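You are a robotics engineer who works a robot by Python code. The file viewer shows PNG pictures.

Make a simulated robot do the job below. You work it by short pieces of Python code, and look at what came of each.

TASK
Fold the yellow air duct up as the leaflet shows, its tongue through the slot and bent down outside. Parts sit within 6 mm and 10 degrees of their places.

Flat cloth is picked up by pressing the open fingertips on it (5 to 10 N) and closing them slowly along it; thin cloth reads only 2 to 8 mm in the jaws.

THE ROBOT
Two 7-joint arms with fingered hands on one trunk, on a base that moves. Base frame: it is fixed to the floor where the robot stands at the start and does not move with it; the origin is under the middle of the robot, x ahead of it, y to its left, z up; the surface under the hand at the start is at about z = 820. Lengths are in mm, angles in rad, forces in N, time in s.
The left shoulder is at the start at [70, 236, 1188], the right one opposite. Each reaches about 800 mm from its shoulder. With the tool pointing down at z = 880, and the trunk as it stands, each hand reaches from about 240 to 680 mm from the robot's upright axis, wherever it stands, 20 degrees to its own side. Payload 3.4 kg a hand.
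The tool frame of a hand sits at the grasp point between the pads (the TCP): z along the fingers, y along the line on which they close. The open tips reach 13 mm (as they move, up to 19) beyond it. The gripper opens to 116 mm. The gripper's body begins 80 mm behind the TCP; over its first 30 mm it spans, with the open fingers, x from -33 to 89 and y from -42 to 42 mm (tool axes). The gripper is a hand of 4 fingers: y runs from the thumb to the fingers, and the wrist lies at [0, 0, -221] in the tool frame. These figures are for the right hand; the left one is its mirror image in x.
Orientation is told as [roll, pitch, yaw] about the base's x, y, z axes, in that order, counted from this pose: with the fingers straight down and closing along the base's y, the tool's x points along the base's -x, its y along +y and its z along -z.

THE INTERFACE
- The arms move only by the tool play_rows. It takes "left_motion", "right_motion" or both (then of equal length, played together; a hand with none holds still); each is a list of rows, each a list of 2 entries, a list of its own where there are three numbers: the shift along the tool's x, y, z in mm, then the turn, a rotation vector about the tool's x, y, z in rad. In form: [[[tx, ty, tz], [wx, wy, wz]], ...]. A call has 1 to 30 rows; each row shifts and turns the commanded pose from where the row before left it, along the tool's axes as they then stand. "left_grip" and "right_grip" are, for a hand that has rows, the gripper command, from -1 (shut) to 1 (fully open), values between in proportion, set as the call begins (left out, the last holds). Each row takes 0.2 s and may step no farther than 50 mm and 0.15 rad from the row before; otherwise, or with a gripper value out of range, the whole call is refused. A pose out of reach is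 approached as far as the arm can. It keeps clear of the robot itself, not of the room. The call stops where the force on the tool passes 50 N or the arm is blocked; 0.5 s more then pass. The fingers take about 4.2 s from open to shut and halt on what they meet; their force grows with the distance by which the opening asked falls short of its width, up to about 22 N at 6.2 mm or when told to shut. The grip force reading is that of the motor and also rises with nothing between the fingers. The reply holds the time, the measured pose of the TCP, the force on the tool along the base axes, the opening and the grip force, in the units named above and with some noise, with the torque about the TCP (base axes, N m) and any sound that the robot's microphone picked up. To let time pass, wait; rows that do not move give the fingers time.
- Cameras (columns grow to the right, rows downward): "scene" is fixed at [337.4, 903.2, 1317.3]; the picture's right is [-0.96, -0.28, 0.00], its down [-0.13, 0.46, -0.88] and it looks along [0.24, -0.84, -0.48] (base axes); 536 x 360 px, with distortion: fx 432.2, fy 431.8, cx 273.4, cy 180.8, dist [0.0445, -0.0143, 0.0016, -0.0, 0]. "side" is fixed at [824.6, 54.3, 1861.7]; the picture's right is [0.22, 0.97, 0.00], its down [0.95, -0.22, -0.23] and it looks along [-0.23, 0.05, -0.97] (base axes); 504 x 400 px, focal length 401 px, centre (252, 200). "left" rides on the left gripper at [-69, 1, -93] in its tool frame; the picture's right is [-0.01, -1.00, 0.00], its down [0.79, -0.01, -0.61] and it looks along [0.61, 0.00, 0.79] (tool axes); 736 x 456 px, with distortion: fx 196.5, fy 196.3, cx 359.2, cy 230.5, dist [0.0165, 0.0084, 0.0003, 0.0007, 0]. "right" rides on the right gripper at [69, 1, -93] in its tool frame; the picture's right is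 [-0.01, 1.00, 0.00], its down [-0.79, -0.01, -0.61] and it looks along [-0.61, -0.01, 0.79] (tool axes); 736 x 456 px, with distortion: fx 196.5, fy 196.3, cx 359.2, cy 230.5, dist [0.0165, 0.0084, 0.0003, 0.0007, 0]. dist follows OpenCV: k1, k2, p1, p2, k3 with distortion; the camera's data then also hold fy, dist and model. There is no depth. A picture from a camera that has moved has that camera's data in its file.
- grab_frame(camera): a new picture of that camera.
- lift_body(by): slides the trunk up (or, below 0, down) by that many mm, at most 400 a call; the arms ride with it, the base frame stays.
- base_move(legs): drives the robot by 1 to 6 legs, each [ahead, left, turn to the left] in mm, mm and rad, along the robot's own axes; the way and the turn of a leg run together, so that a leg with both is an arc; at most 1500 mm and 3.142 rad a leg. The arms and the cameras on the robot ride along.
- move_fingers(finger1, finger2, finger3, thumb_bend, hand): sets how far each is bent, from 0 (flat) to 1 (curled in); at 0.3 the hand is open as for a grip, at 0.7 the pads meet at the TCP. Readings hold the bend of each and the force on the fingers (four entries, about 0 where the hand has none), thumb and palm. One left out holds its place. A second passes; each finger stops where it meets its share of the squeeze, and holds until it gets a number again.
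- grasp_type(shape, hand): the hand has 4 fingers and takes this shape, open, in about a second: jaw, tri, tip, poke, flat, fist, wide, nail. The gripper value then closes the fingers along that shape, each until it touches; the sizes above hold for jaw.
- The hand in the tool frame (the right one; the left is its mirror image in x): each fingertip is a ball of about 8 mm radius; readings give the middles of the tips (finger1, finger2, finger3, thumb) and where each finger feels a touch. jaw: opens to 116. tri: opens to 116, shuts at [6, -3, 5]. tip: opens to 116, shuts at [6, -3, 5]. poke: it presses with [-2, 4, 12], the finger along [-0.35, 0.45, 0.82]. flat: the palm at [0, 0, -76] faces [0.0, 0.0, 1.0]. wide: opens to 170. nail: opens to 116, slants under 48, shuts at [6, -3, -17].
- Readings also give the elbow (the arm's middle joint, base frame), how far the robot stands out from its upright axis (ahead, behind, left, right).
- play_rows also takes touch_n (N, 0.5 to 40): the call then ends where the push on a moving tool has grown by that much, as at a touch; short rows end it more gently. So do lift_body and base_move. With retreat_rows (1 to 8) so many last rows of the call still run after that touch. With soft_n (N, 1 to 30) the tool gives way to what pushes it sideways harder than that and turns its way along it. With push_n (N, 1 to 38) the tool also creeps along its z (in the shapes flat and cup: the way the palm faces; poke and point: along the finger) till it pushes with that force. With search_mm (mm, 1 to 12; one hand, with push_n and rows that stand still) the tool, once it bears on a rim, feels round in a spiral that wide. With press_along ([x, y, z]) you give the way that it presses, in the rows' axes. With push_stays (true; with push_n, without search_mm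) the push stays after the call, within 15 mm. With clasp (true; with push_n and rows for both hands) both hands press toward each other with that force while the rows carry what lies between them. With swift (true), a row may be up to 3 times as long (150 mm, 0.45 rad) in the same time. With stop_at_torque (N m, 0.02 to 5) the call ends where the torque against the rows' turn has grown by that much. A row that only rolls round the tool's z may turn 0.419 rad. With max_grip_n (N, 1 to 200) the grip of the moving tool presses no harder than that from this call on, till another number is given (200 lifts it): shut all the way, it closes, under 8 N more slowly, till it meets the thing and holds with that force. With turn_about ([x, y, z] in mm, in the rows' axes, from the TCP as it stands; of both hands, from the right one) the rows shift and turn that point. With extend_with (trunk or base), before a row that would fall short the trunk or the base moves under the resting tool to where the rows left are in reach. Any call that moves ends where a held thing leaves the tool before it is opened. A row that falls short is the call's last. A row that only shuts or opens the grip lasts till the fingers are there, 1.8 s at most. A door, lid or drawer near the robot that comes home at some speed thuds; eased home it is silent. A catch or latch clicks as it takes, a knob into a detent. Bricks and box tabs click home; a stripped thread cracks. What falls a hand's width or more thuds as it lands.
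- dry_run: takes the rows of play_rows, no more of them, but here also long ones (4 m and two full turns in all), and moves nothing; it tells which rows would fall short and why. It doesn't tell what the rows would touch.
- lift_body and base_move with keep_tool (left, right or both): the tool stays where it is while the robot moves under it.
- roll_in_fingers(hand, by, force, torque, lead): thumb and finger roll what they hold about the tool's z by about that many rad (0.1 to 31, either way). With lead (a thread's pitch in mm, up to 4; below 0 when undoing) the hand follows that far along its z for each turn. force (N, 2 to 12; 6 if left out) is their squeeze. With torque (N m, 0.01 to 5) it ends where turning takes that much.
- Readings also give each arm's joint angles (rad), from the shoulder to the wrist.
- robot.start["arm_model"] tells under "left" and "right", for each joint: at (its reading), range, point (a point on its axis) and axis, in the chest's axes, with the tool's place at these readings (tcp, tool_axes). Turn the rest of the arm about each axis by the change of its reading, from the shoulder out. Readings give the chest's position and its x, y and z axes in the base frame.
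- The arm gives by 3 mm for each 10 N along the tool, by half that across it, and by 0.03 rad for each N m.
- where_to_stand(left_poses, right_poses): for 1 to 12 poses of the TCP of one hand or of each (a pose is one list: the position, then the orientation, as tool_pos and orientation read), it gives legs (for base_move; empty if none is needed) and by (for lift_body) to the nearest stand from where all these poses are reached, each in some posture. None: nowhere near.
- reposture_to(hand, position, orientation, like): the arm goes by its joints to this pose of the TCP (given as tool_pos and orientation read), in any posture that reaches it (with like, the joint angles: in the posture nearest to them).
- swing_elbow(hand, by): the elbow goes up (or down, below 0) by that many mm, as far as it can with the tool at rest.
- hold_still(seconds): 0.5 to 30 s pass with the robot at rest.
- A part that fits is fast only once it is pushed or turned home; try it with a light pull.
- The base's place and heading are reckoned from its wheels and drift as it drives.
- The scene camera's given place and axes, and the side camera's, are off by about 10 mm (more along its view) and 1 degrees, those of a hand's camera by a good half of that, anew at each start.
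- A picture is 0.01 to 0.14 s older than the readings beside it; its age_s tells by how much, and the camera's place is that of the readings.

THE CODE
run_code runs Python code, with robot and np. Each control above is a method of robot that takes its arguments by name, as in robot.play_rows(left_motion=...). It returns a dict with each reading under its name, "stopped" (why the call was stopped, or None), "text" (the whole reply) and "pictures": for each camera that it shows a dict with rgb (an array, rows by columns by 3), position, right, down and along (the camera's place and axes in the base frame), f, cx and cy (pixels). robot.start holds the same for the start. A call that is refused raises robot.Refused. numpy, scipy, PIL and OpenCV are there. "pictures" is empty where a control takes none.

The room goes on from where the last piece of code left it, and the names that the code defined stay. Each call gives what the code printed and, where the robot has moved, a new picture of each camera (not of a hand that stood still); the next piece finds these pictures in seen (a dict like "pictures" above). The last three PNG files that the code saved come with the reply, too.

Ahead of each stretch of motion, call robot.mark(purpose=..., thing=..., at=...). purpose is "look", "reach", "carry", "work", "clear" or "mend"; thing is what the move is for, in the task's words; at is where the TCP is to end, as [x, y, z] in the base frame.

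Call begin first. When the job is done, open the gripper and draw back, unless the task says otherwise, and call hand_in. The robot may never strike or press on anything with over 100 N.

Request:
begin()

```text
The code runs in /workdir/runs/start0.
t: 0.0
left_tool_pos: [362.7, 305.9, 1147.5]
left_orientation: [-0.003, -0.001, -0.001]
left_contact_force: [0.4, 0.0, -0.2]
left_torque: [-0.02, -0.02, -0.01]
left_opening: 115.8
left_finger_force: 0.0
left_shape: jaw
left_bend: [0.3, 0.3, 0.3, 0.3]
left_finger forces: [0.1, 0.0, 0.0, 0.0, 0.1, 0.1]
left_fingertips: [[-19.4, 65.8, 5.3], [18.7, 65.5, 5.3], [19.2, -66.0, 4.7], [-19.4, -66.7, 5.6]]
left_joint angles: [0.007, 2.168, 0.361, 2.053, -0.881, 1.574, -0.977]
left_elbow: [96.5, 455.5, 1347.0]
right_tool_pos: [563.0, -88.1, 1074.9]
right_orientation: [0.0, 0.003, 0.002]
right_contact_force: [1.0, 0.1, -0.1]
right_torque: [-0.02, 0.0, 0.01]
right_opening: 115.9
right_finger_force: 0.1
right_shape: jaw
right_bend: [0.3, 0.3, 0.3, 0.3]
right_finger forces: [0.0, 0.0, 0.0, 0.0, 0.0, 0.1]
right_fingertips: [[18.5, 65.3, 5.2], [-19.2, 66.0, 4.7], [-19.3, -65.5, 4.8], [18.5, -66.3, 5.7]]
right_joint angles: [1.613, 0.264, -1.251, 1.094, -1.691, 1.88, 2.391]
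right_elbow: [340.8, -284.9, 1208.2]
trunk travel left (down, up): [-694.0, 246.0]
robot x, y, heading: [-0.3, -4.6, 0.001]
stands out: [613.0, 263.0, 535.0, 355.0]
chest position: [2.9, 1.3, 1188.3]
chest axes: [[1.0, 0.0, -0.0026], [0.0, 1.0, -0.0009], [0.0026, 0.0009, 1.0]]
at 0 s; pictures: scene, right, left, side
```

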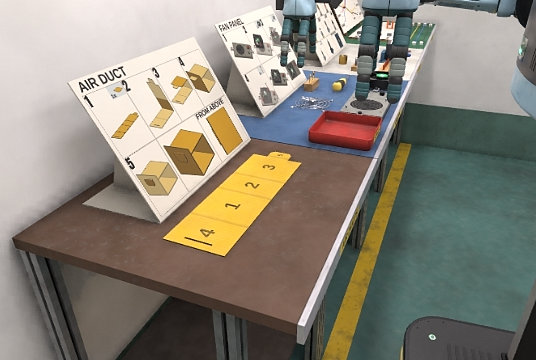

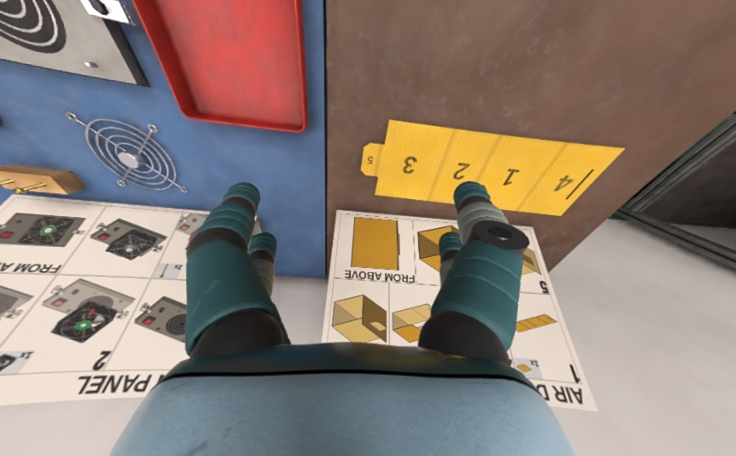

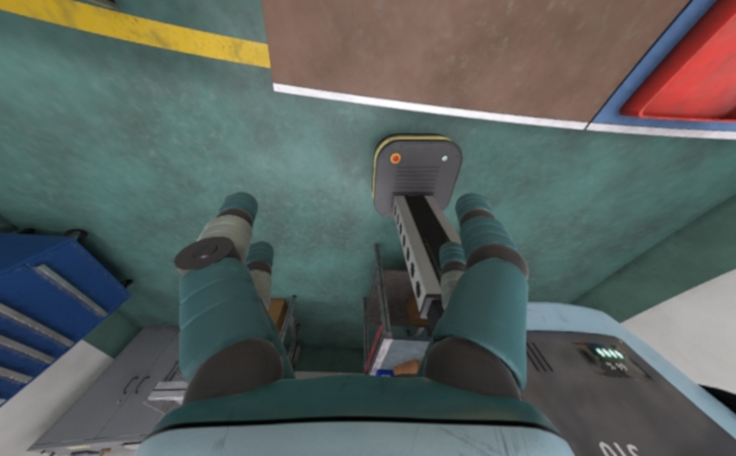

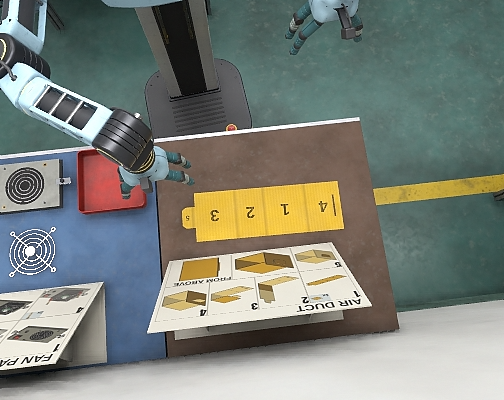

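```python
from PIL import Image
import cv2, os, json
print(os.getcwd(), os.listdir('.'))
P=robot.start['pictures']
for k,v in P.items():
    print(k,{a:(b if a!='rgb' else b.shape) for a,b in v.items()})
def crop(img,box,s,name,rot=0):
    im=Image.fromarray(img).crop(box)
    im=im.resize((int(im.width*s),int(im.height*s)),Image.LANCZOS)
    if rot: im=im.rotate(rot,expand=True)
    im.save(name)
crop(P['scene']['rgb'],(60,25,320,265),5,'a.png')
crop(P['side']['rgb'],(135,170,385,345),5,'b.png',180)
crop(P['right']['rgb'],(310,100,640,420),4,'c.png',180)
print(robot.start.keys())
print(robot.start['arm_model'])
```

```text
/workdir/runs/start0 ['now.json', '.link', '.new', '.mark', '.shown', 'printed.txt', 'pics']
scene {'position': array([ 337.4,  903.2, 1317.3]), 'right': array([-0.9606, -0.2779,  0.    ]), 'down': array([-0.1342,  0.4638, -0.8757]), 'along': array([ 0.2433, -0.8412, -0.4828]), 'f': 432.2, 'cx': 273.4, 'cy': 180.8, 'fy': 431.8, 'dist': array([ 0.0445, -0.0143,  0.0016, -0.    ,  0.    ]), 'model': 'radial', 'age_s': 0.118, 'rgb': (360, 536, 3)}
right {'position': array([ 493.1,  -87. , 1168.1]), 'right': array([ 9.2e-03,  1.0e+00, -9.0e-04]), 'down': array([ 0.7956, -0.0068,  0.6058]), 'along': array([ 0.6058, -0.0062, -0.7956]), 'f': 196.5, 'cx': 359.2, 'cy': 230.5, 'fy': 196.3, 'dist': array([0.0165, 0.0084, 0.0003, 0.0007, 0.    ]), 'model': 'radial', 'age_s': 0.092, 'rgb': (456, 736, 3)}
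left {'position': array([ 430.9,  307.6, 1239.4]), 'right': array([ 1.e-02, -1.e+00,  7.e-04]), 'down': array([-0.7939, -0.0075,  0.6081]), 'along': array([-0.6081, -0.0068, -0.7939]), 'f': 196.5, 'cx': 359.2, 'cy': 230.5, 'fy': 196.3, 'dist': array([0.0165, 0.0084, 0.0003, 0.0007, 0.    ]), 'model': 'radial', 'age_s': 0.104, 'rgb': (456, 736, 3)}
side {'position': array([ 824.6,   54.3, 1861.7]), 'right': array([0.2229, 0.9748, 0.    ]), 'down': array([ 0.9477, -0.2167, -0.2344]), 'along': array([-0.2285,  0.0522, -0.9721]), 'f': 400.6, 'cx': 252.0, 'cy': 200.0, 'age_s': 0.116, 'rgb': (400, 504, 3)}
dict_keys(['stopped', 'text', 't', 'left_tool_pos', 'left_orientation', 'left_contact_force', 'left_torque', 'left_opening', 'left_finger_force', 'left_shape', 'left_bend', 'left_finger forces', 'left_fingertips', 'left_joint angles', 'left_elbow', 'right_tool_pos', 'right_orientation', 'right_contact_force', 'right_torque', 'right_opening', 'right_finger_force', 'right_shape', 'right_bend', 'right_finger forces', 'right_fingertips', 'right_joint angles', 'right_elbow', 'trunk travel left (down, up)', 'robot x, y, heading', 'stands out', 'chest position', 'chest axes', 'pictures', 'arm_model'])
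{'left': {'at': [0.00663, 2.16787, 0.36128, 2.05216, -0.88191, 1.57341, -0.97756], 'range': [[-1.15192, 2.96706], [-0.40143, 2.56563], [-2.56563, 2.56563], [0.03491, 2.51327], [-2.86234, 2.86234], [-2.00713, 2.00713], [-3.00197, 3.00197]], 'point': [[66.9, 168.1, 0.4], [66.9, 235.0, 0.5], [66.4, 302.8, 46.7], [92.2, 455.3, 163.1], [185.0, 419.4, 182.0], [356.1, 304.0, 183.2], [356.3, 304.1, 128.2]], 'axis': [[0.0, -1.0, -0.0009], [1.0, 0.0, 0.0092], [0.0052, -0.8264, -0.563], [0.3605, 0.5267, -0.7698], [-0.8292, 0.559, -0.0059], [0.559, 0.8292, 0.0033], [-0.0045, -0.0009, 1.0]], 'slides': [False, False, False, False, False, False, False], 'tcp': [357.1, 304.2, -38.2], 'tool_axes': [[-1.0, -0.0001, -0.0045], [-0.0001, 1.0, 0.0009], [0.0045, 0.0009, -1.0]]}, 'right': {'at': [1.61181, 0.2632, -1.2521, 1.09467, -1.69087, 1.88007, 2.39058], 'range': [[-1.15192, 2.96706], [-0.40143, 2.56563], [-2.56563, 2.56563], [0.03491, 2.51327], [-2.86234, 2.86234], [-2.00713, 2.00713], [-3.00197, 3.00197]], 'point': [[66.9, -170.3, 0.1], [66.9, -237.2, 0.1], [146.0, -258.5, 3.5], [337.4, -282.0, 20.8], [422.0, -233.2, 47.5], [555.9, -89.6, 111.0], [556.2, -89.6, 56.0]], 'axis': [[0.0, -1.0, -0.0009], [0.0437, 0.0009, -0.999], [0.9647, -0.2601, 0.0419], [-0.1229, -0.3034, 0.9449], [0.6492, 0.6955, 0.3077], [-0.7305, 0.6829, -0.0024], [0.0042, 0.0009, -1.0]], 'slides': [False, False, False, False, False, False, False], 'tcp': [556.9, -89.4, -110.4], 'tool_axes': [[-1.0, 0.0008, -0.0042], [0.0008, 1.0, 0.0009], [0.0042, 0.0009, -1.0]]}}
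at 0 s; pictures: a.png, b.png, c.png
```

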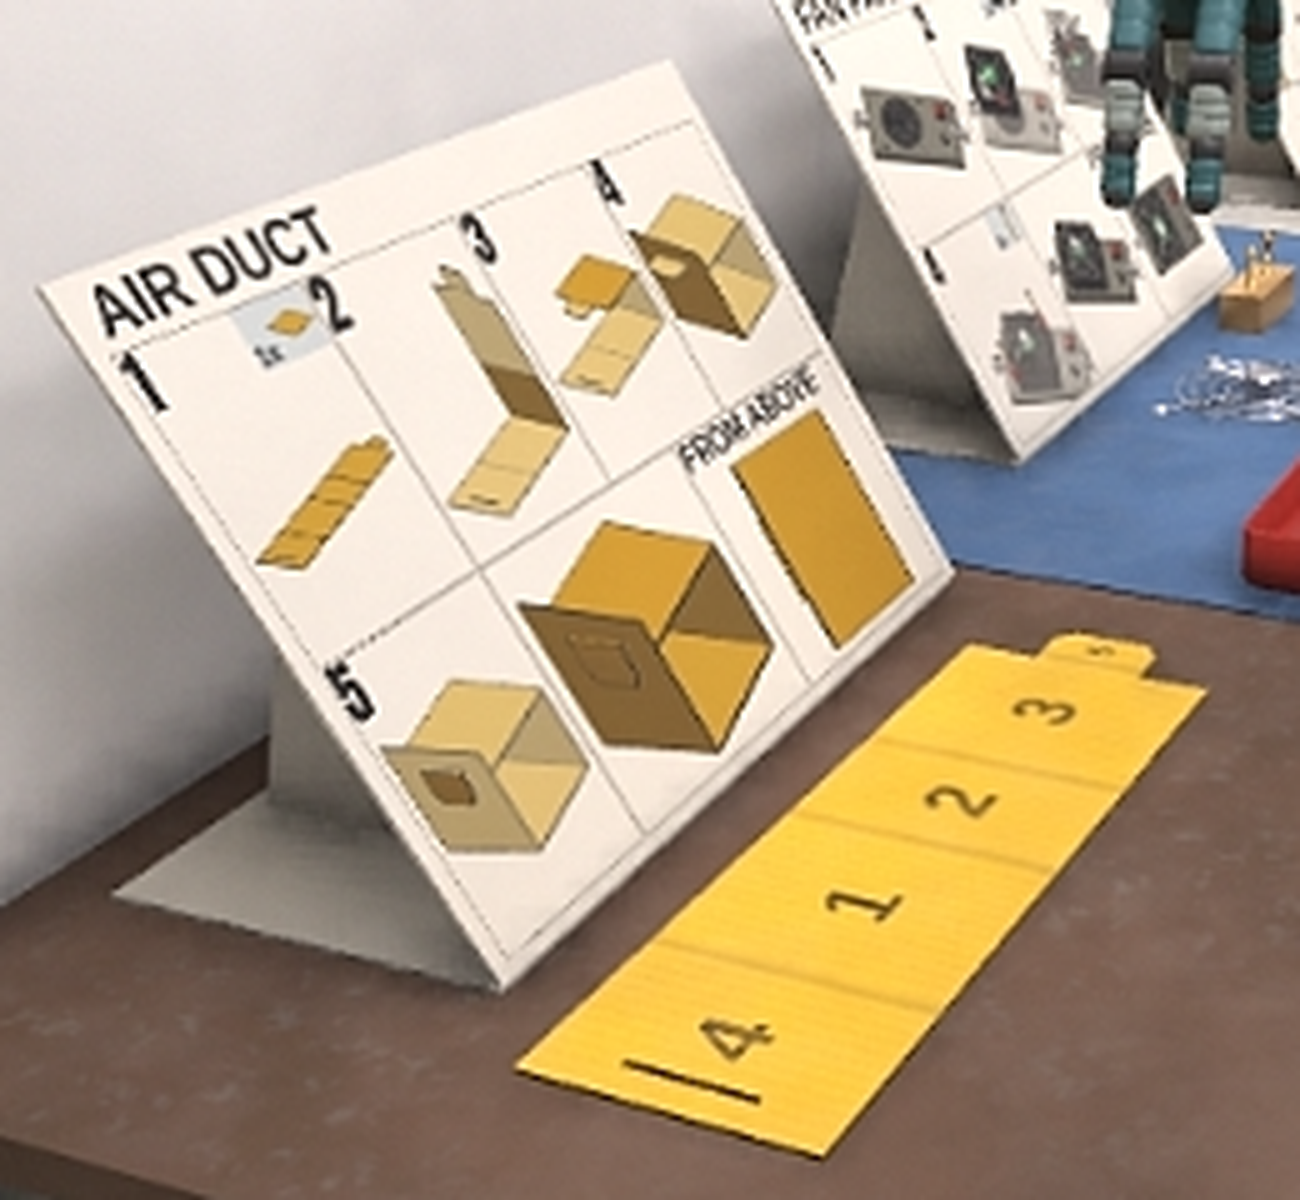

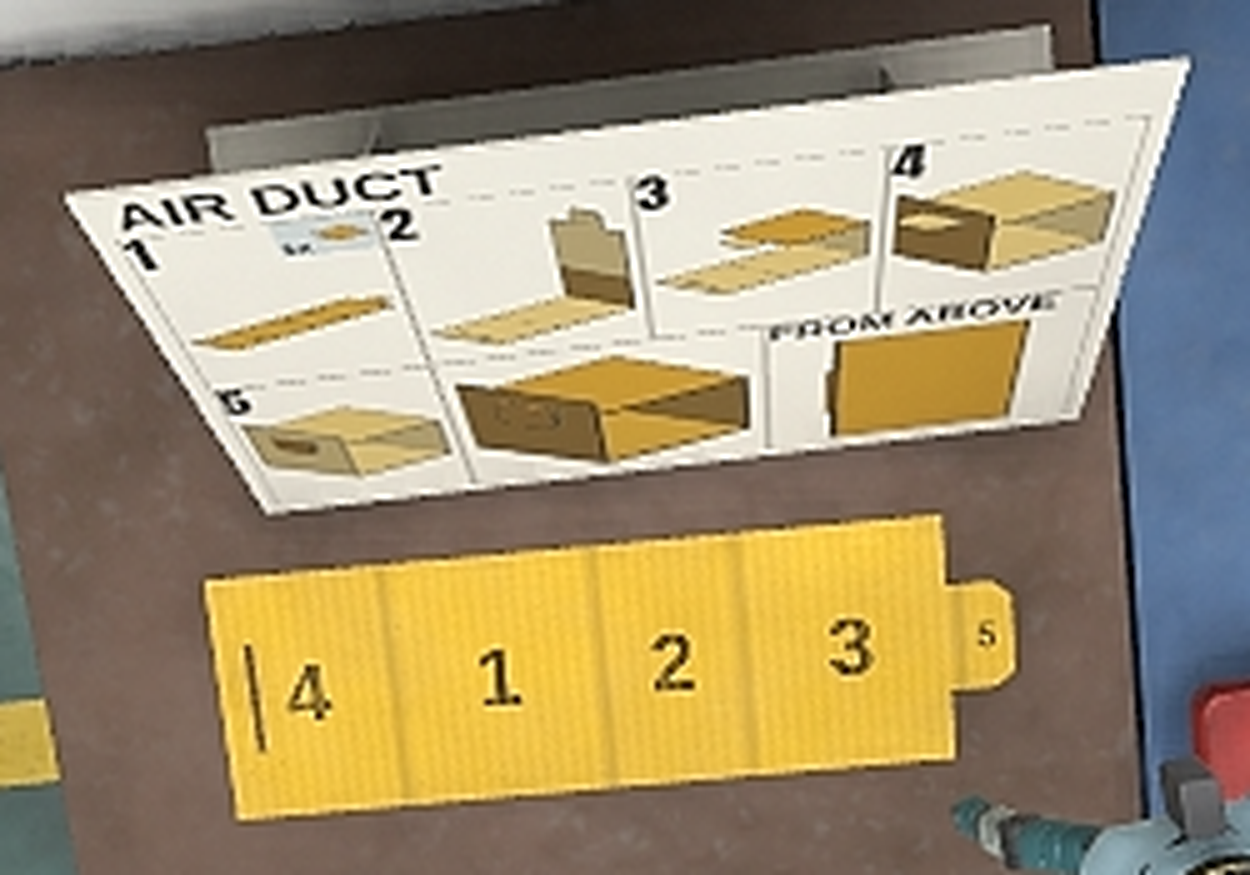

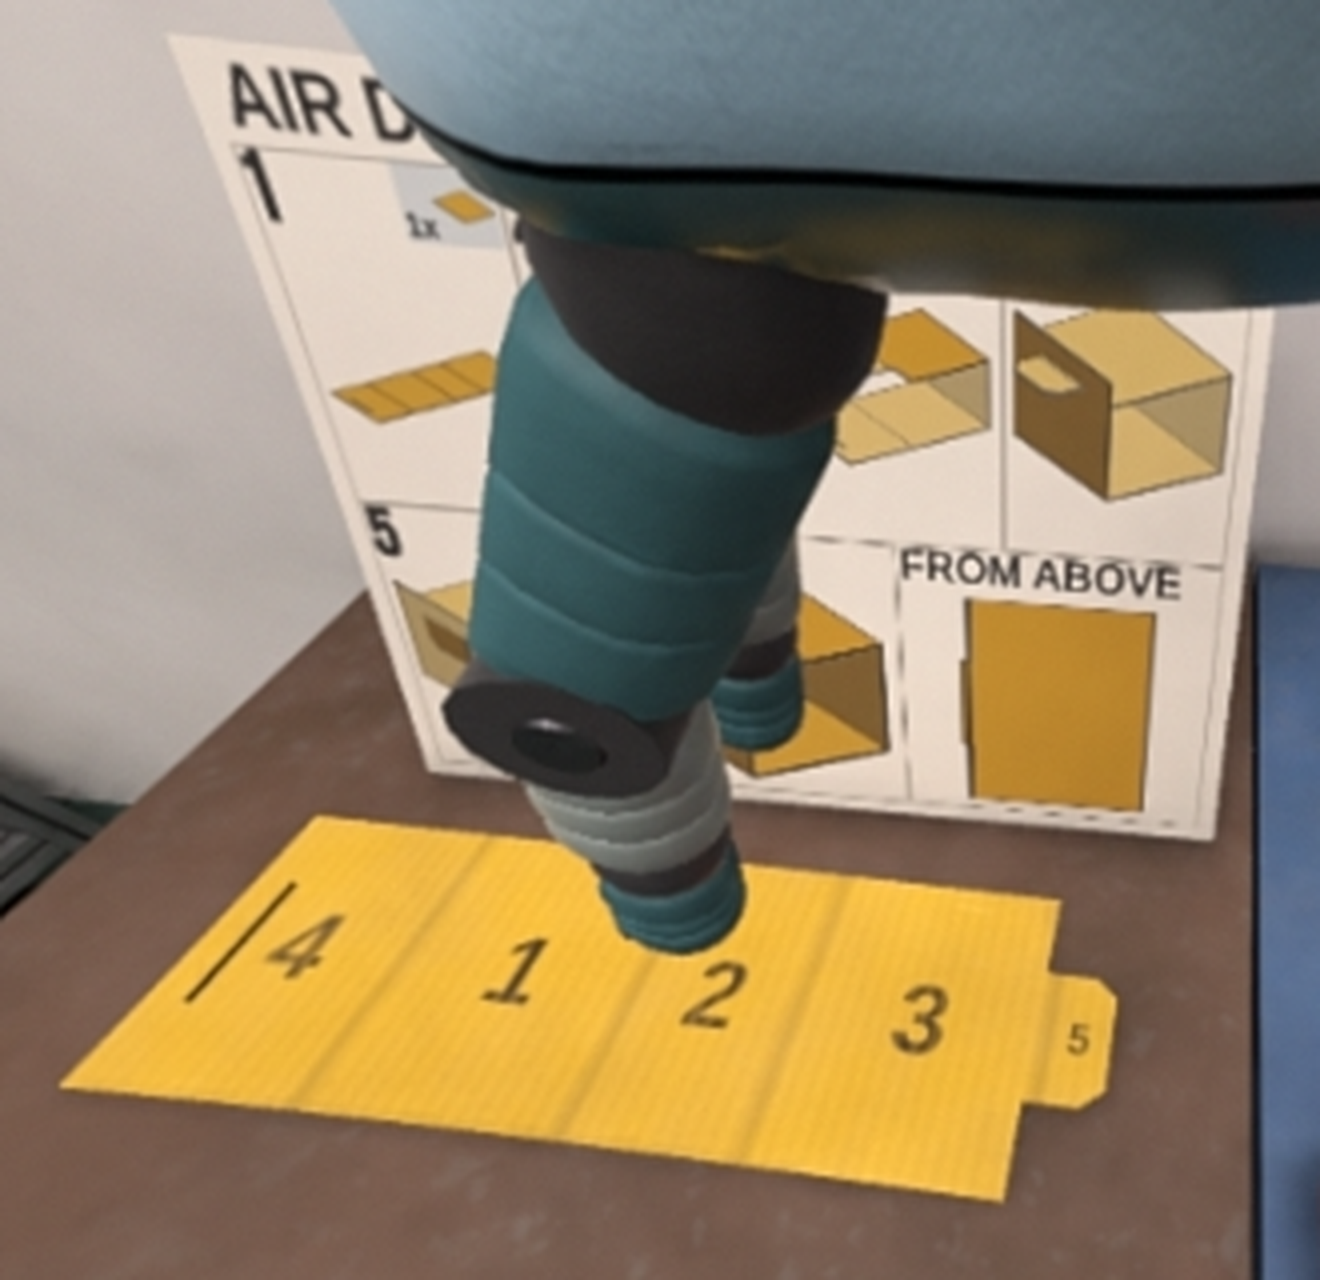

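```python
from scipy.spatial.transform import Rotation as Rot
def avg(cam,n=8):
    acc=None
    for i in range(n):
        r=robot.grab_frame(camera=cam)
        p=r['pictures'][cam]
        acc=p['rgb'].astype(float) if acc is None else acc+p['rgb']
    p=dict(p); p['rgb']=np.clip(acc/n+.5,0,255).astype(np.uint8); p['f32']=acc/n
    return p
A0={c:avg(c) for c in ['scene','side','right','left']}
def ray(p,u,v):
    K=np.array([[p['f'],0,p['cx']],[0,p.get('fy',p['f']),p['cy']],[0,0,1]])
    d=np.array(p.get('dist',np.zeros(5)),float)
    xy=cv2.undistortPointsIter(np.array([[[u,v]]],float),K,d,None,None,(3,100,1e-9))[0,0]
    r=xy[0]*np.array(p['right'])+xy[1]*np.array(p['down'])+np.array(p['along'])
    return np.array(p['position']),r/np.linalg.norm(r)
def onz(p,u,v,z):
    o,r=ray(p,u,v); return o+r*(z-o[2])/r[2]
def proj(p,X):
    X=np.atleast_2d(np.array(X,float))-p['position']
    C=np.stack([X@p['right'],X@p['down'],X@p['along']],1)
    K=np.array([[p['f'],0,p['cx']],[0,p.get('fy',p['f']),p['cy']],[0,0,1]])
    d=np.array(p.get('dist',np.zeros(5)),float)
    return cv2.projectPoints(C,np.zeros(3),np.zeros(3),K,d)[0][:,0]
def tri(obs):
    A=np.zeros((3,3));b=np.zeros(3);L=[]
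    for p,u,v in obs:
        o,r=ray(p,u,v);M=np.eye(3)-np.outer(r,r);A+=M;b+=M@o;L.append((o,M))
    X=np.linalg.solve(A,b)
    return X,[round(float(np.linalg.norm(M@(X-o))),1) for o,M in L]
from PIL import ImageDraw
def gcrop(img,box,s,name,step=10,pts=None,lines=None):
    im=Image.fromarray(img).crop(box)
    im=im.resize((int(im.width*s),int(im.height*s)),Image.BICUBIC)
    d=ImageDraw.Draw(im)
    if step:
      for x in range((box[0]//step+1)*step,box[2],step):
        X=(x-box[0]+.5)*s; d.line([(X,0),(X,8)],fill=(0,255,255)); d.text((X+1,8),str(x),fill=(0,255,255))
      for y in range((box[1]//step+1)*step,box[3],step):
        Y=(y-box[1]+.5)*s; d.line([(0,Y),(8,Y)],fill=(0,255,255)); d.text((10,Y-5),str(y),fill=(0,255,255))
    f=lambda q:((q[0]-box[0]+.5)*s,(q[1]-box[1]+.5)*s)
    if pts is not None:
        for q in pts:
            X,Y=f(q); d.ellipse([X-3,Y-3,X+3,Y+3],outline=(255,0,0))
    if lines is not None:
        for l in lines: d.line([f(q) for q in l],fill=(255,0,255))
    im.save(name)
gcrop(A0['scene']['rgb'],(155,140,315,265),8,'a.png')
gcrop(A0['side']['rgb'],(172,170,352,255),8,'b.png')
gcrop(A0['right']['rgb'],(350,110,635,225),5,'c.png')
```

```text
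at 0 s; pictures: a.png, b.png, c.png
```

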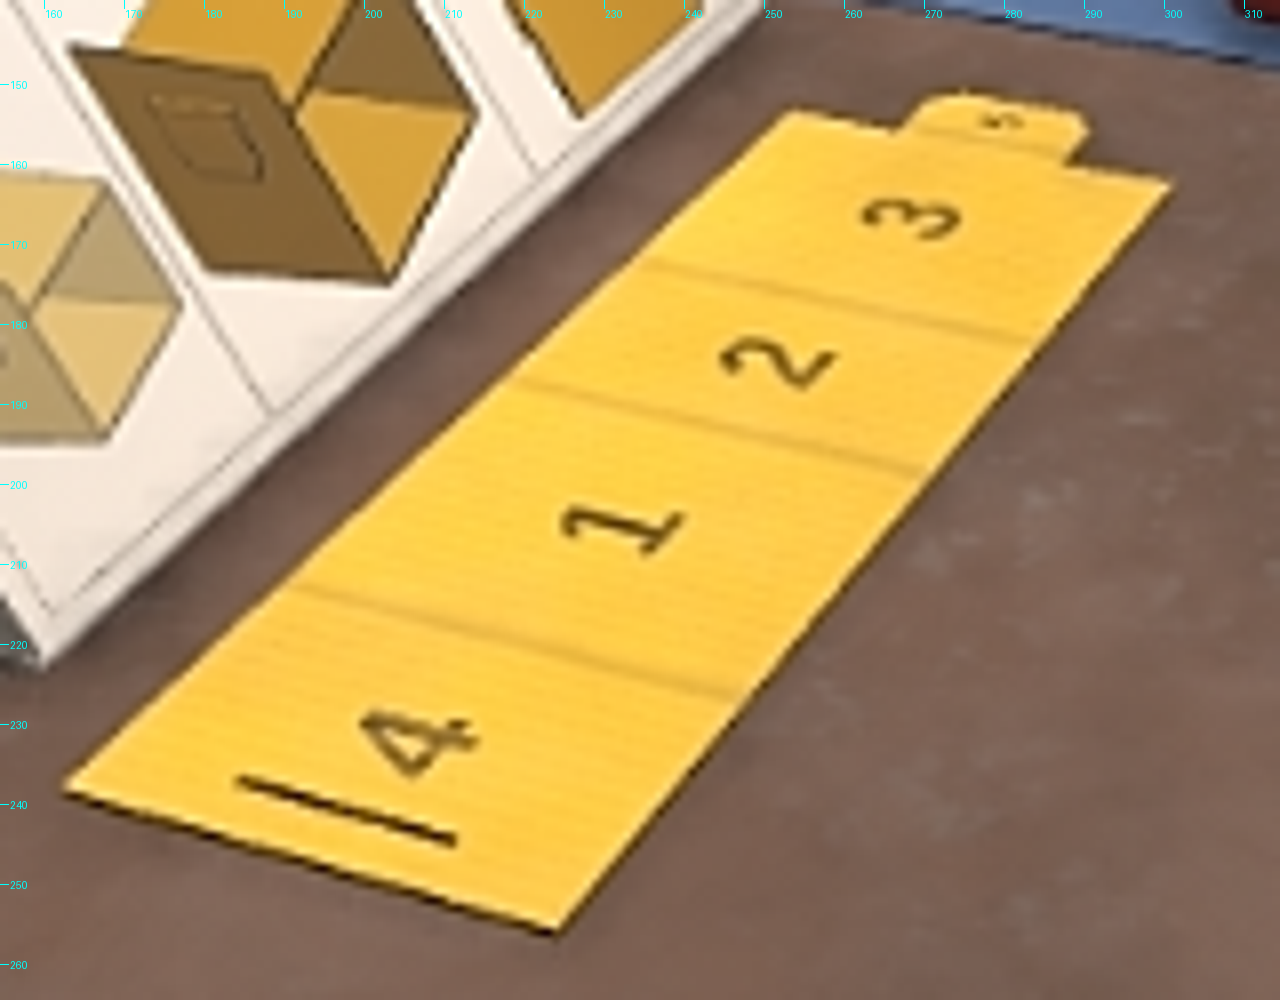

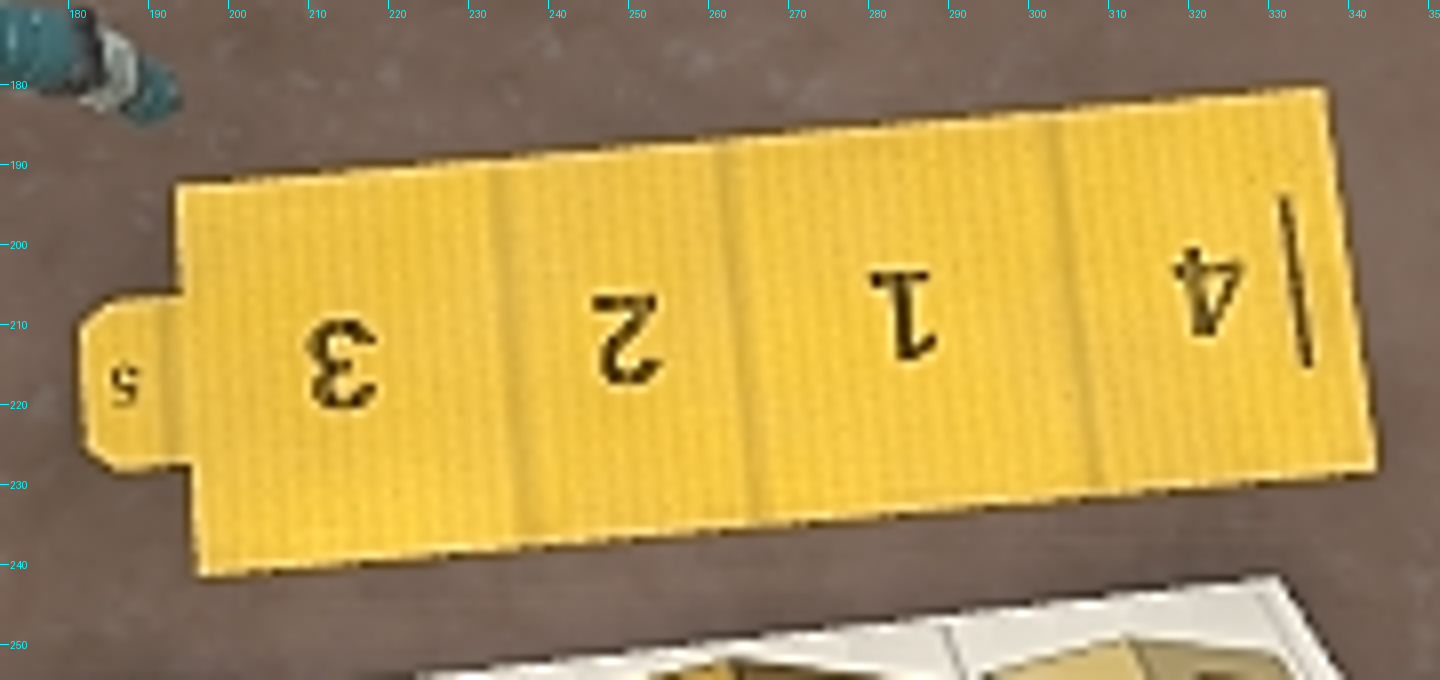

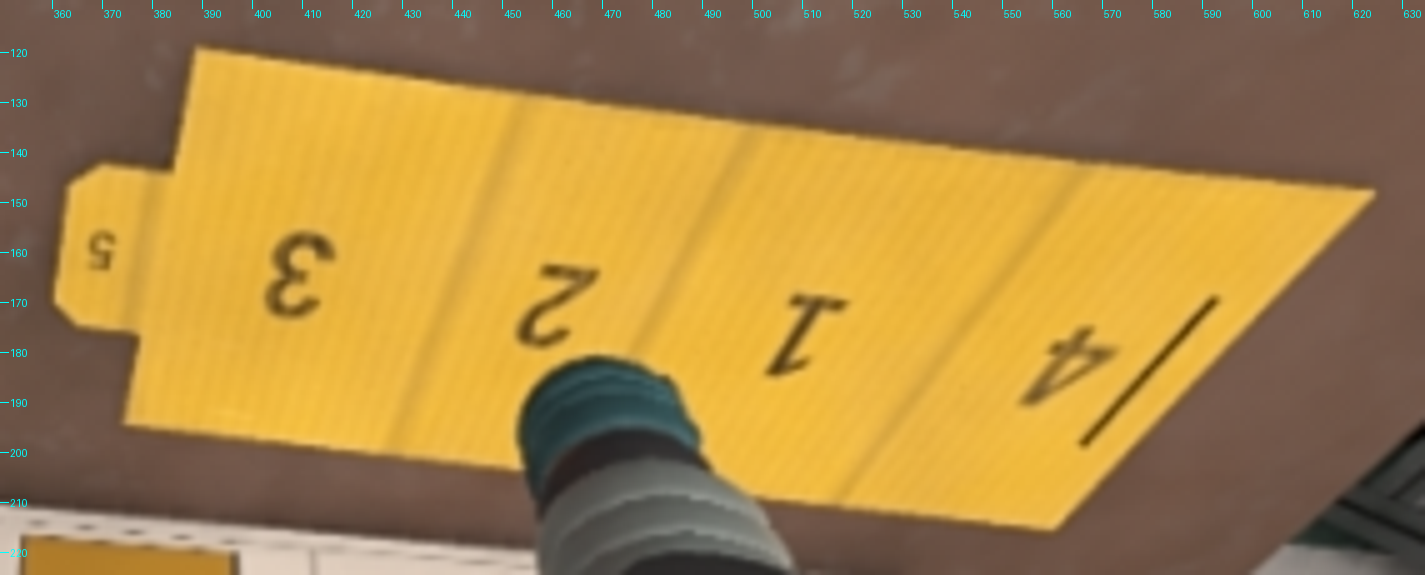

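```python
def cv(box,s): return lambda X,Y:(X/s+box[0]-.5,Y/s+box[1]-.5)
a=cv((155,140),8);b=cv((172,170),8);c=cv((350,110),5)
F={'4n':(a(558,930),b(1326,88),c(1377,191)),
'4f':(a(63,787),b(1377,470),c(1056,530)),
'41n':(a(747,700),b(1053,110),c(1090,163)),
'41f':(a(288,583),b(1100,494),c(835,505)),
'12n':(a(930,472),b(722,140),c(757,123)),
'12f':(a(508,379),b(757,526),None),
'23n':(a(1033,345),b(497,159),c(528,93)),
'23f':(a(637,259),b(527,547),c(393,452)),
'3n':(a(1173,182),b(175,185),c(197,46)),
'3f':(a(791,111),b(197,577),c(124,424)),
'tn':(a(1064,165),b(184,295),c(173,173)),
'tf':(a(900,131),b(191,464),c(140,334)),
'sn':(a(457,841),b(1283,196),c(1218,297)),
'sf':(a(236,778),b(1309,368),c(1082,446)),
}
for k,(s1,s2,s3) in F.items():
    obs=[(A0['scene'],*s1),(A0['side'],*s2)]+([(A0['right'],*s3)] if s3 else [])
    X,e=tri(obs)
    print(k,X.round(1),e,[onz(*o,822)[:2].round(1) for o in obs])
```

```text
4n [588.2 340.5 827.1] [3.2, 9.0, 7.5] [array([594.3, 333.7]), array([578.7, 346.7]), array([593.1, 337.3])]
4f [717.  322.9 827.7] [5.6, 8.6, 6.4] [array([727.9, 315.9]), array([708.2, 327.6]), array([721.5, 321.2])]
41n [575.6 248.  829.3] [3.3, 9.3, 7.8] [array([582.9, 237. ]), array([565.6, 254.9]), array([580.8, 246.1])]
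41f [703.8 231.2 829.2] [5.3, 8.4, 6.9] [array([715.6, 219.8]), array([695.6, 237. ]), array([708.3, 229.1])]
12n [561.  137.6 832.9] [3.8, 8.5, 6.9] [array([570.1, 119.7]), array([551. , 143.7]), array([565.6, 137.2])]
12f [687.  126.  837.4] [4.5, 4.5] [array([702. , 103.8]), array([680.9, 125. ])]
23n [551.2  63.7 834.9] [4.4, 8.2, 6.4] [array([561.4,  42.1]), array([540.6,  68.5]), array([555.4,  62.8])]
23f [677.2  47.2 834.6] [5.7, 5.4, 5.0] [array([692.7,  23.3]), array([670.8,  50.2]), array([681.8,  46.9])]
3n [535.9 -40.2 840.8] [2.8, 6.0, 4.9] [array([546. , -74.7]), array([525.3, -38.6]), array([540.8, -42.1])]
3f [662.9 -57.1 838.8] [6.0, 4.3, 4.5] [array([681. , -91.4]), array([656.5, -56.6]), array([668.5, -59.6])]
tn [571.7 -44.6 839.4] [2.9, 5.3, 4.6] [array([582.8, -77. ]), array([563.1, -42.8]), array([577.2, -46.9])]
tf [626.4 -52.6 839.3] [4.3, 4.5, 4.2] [array([641.4, -86.7]), array([619.5, -51.4]), array([632.3, -55.1])]
sn [621.3 317.  827.8] [4.2, 8.8, 6.8] [array([629.2, 309.7]), array([611.8, 322.4]), array([626. , 315.3])]
sf [679.2 309.7 828.1] [5.5, 8.6, 6.7] [array([689.9, 301.4]), array([670.3, 315.1]), array([683.1, 307.5])]
at 0 s; pictures: none, as the robot has not moved
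```

```python
gcrop(A0['scene']['rgb'],(0,0,536,360),3,'a.png',20)
gcrop(A0['side']['rgb'],(0,0,504,400),3,'b.png',20)
gcrop(A0['right']['rgb'],(0,0,736,456),2.2,'c.png',20)
```

```text
at 0 s; pictures: a.png, b.png, c.png
```

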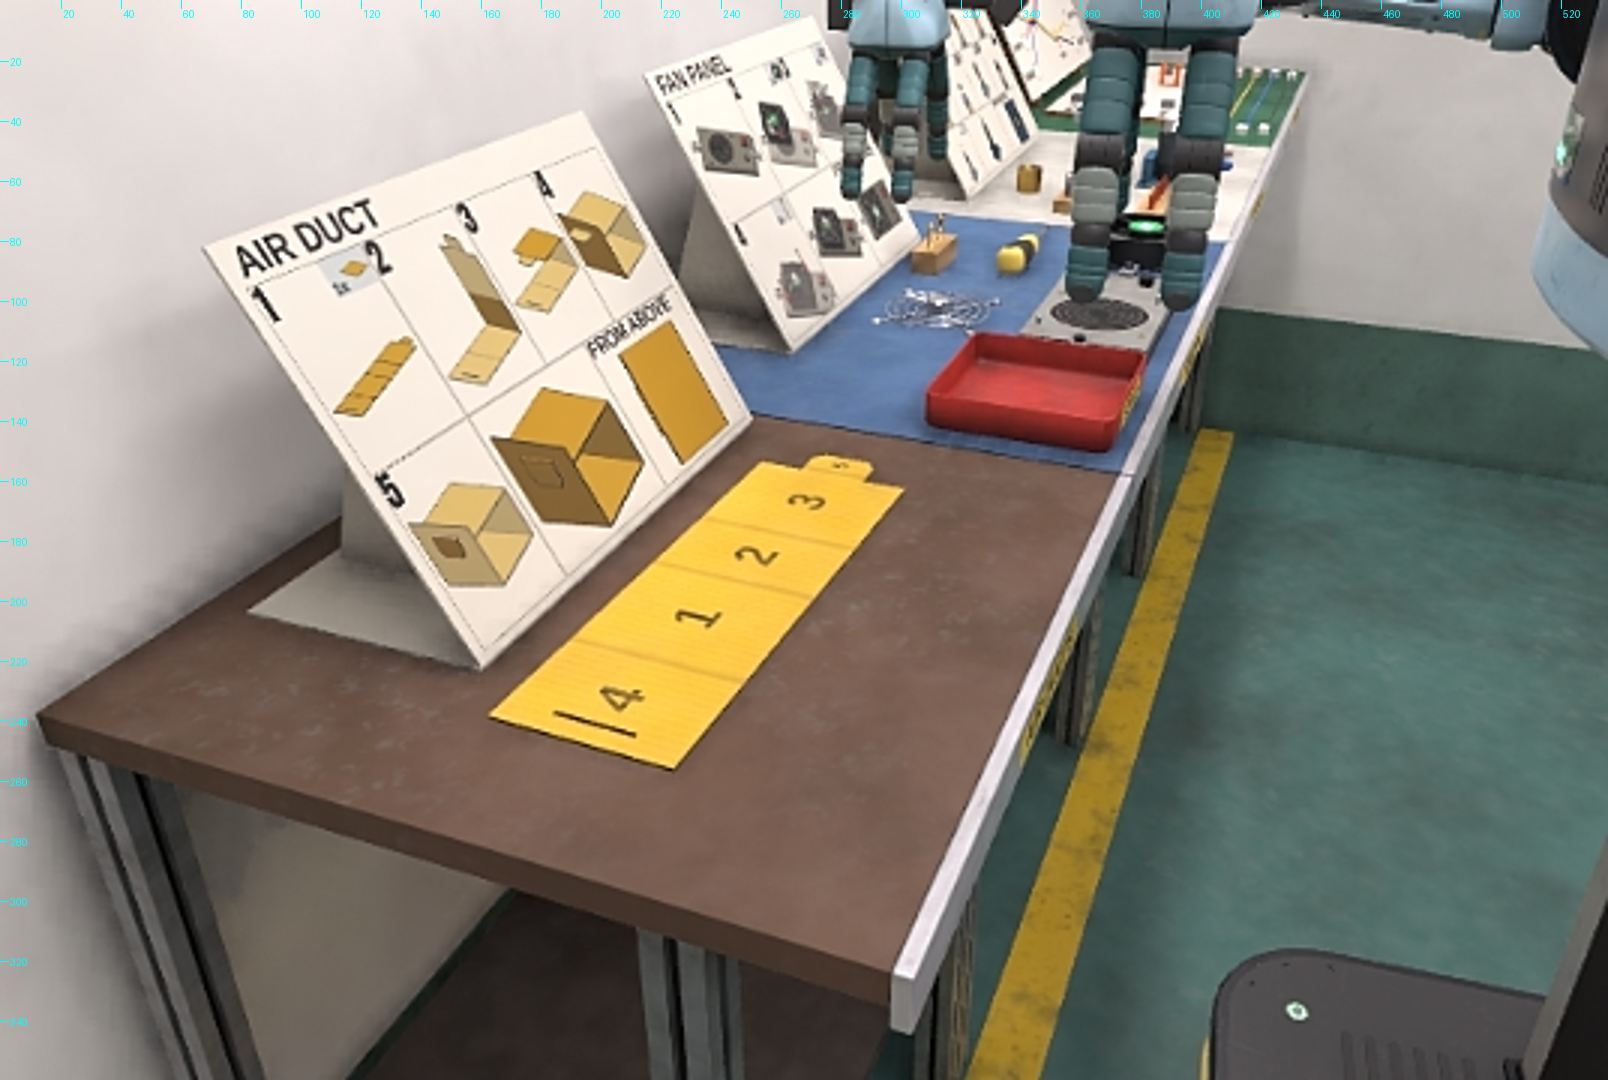

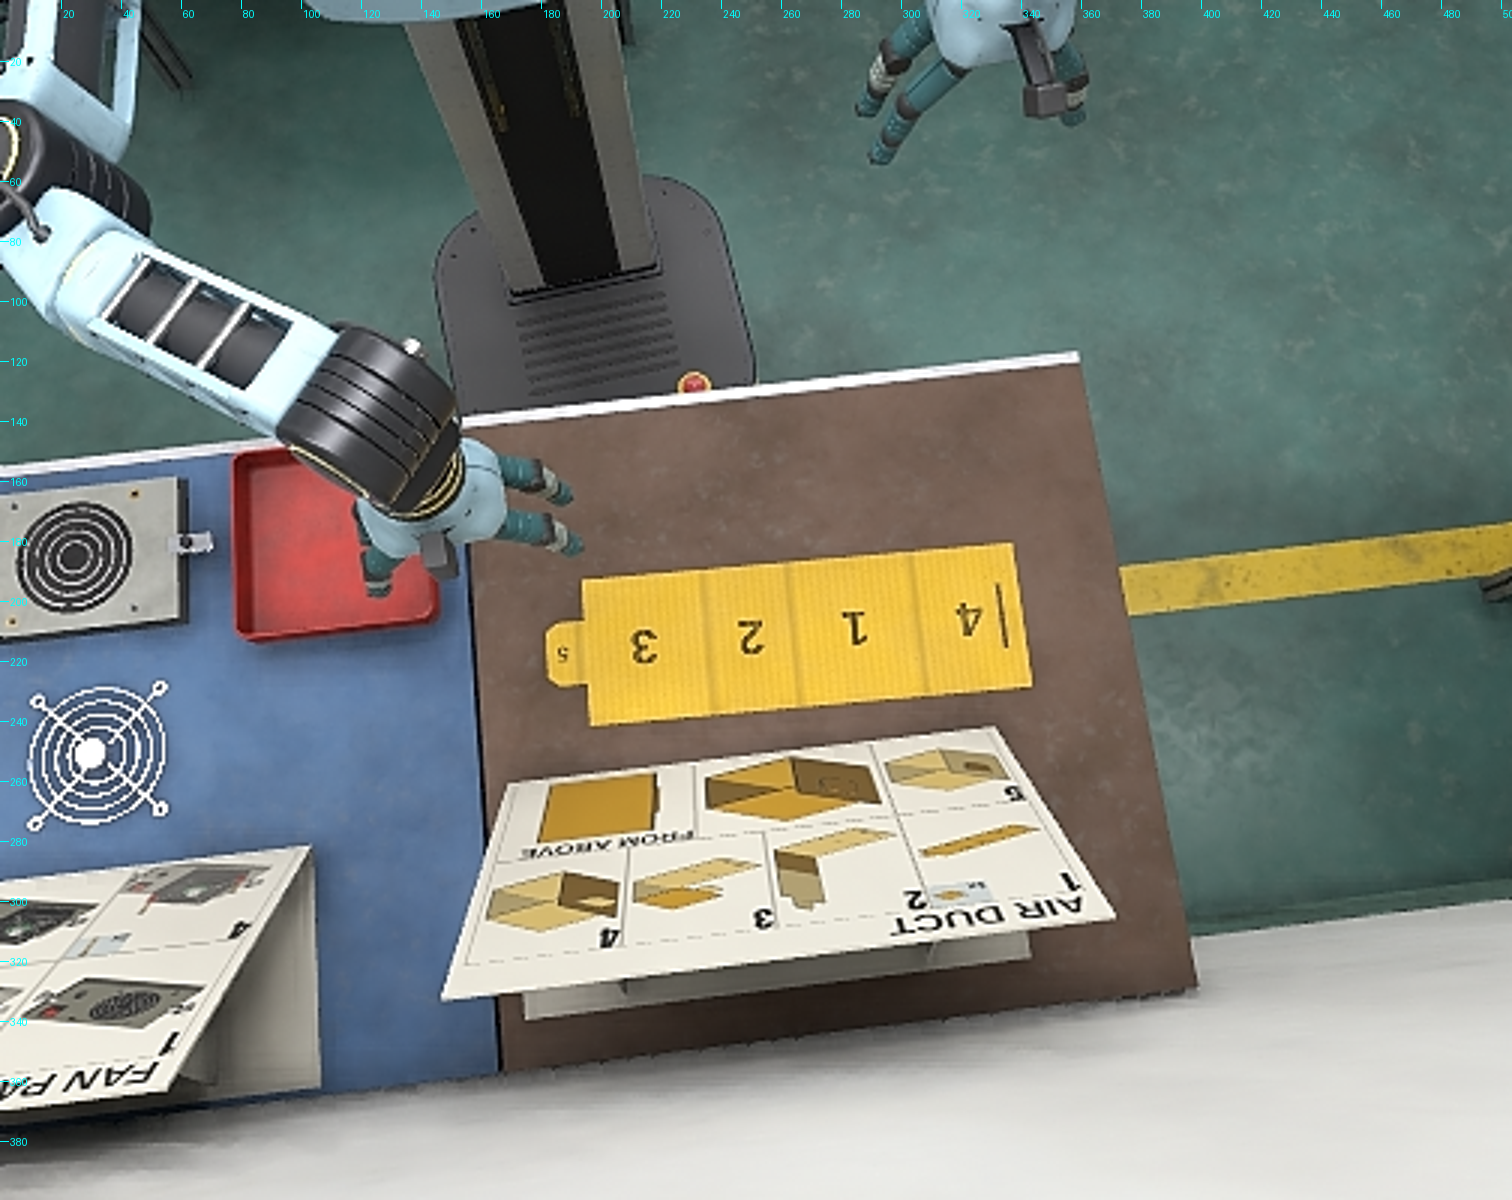

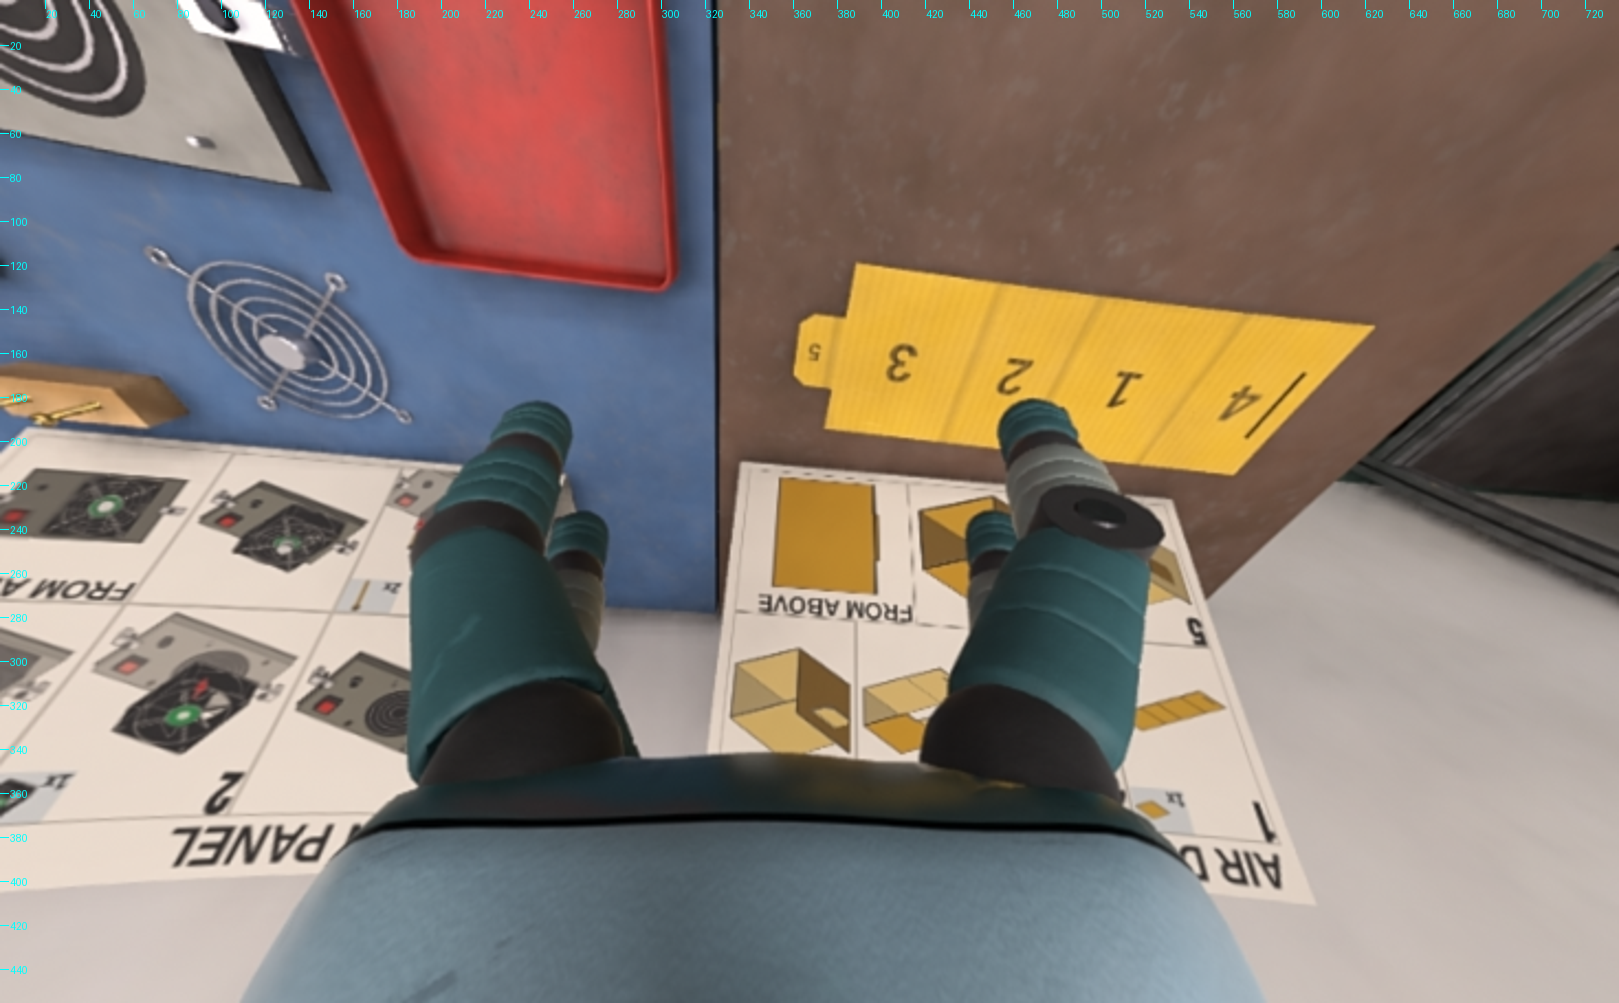

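```python
gcrop(A0['scene']['rgb'],(270,30,410,120),9,'a.png',10)
im1=Image.fromarray(A0['side']['rgb'])
gcrop(A0['side']['rgb'],(110,140,210,210),8,'b1.png',10)
gcrop(A0['side']['rgb'],(275,0,375,70),8,'b2.png',10)
i=Image.new('RGB',(1600,560));i.paste(Image.open('b1.png'),(0,0));i.paste(Image.open('b2.png'),(800,0));i.save('b.png')
gcrop(A0['left']['rgb'],(240,0,736,230),3,'c.png',20)
Image.open('a.png').save('a.png');i.save('b.png');Image.open('c.png').save('c.png')
```

```text
at 0 s; pictures: a.png, b.png, c.png
```

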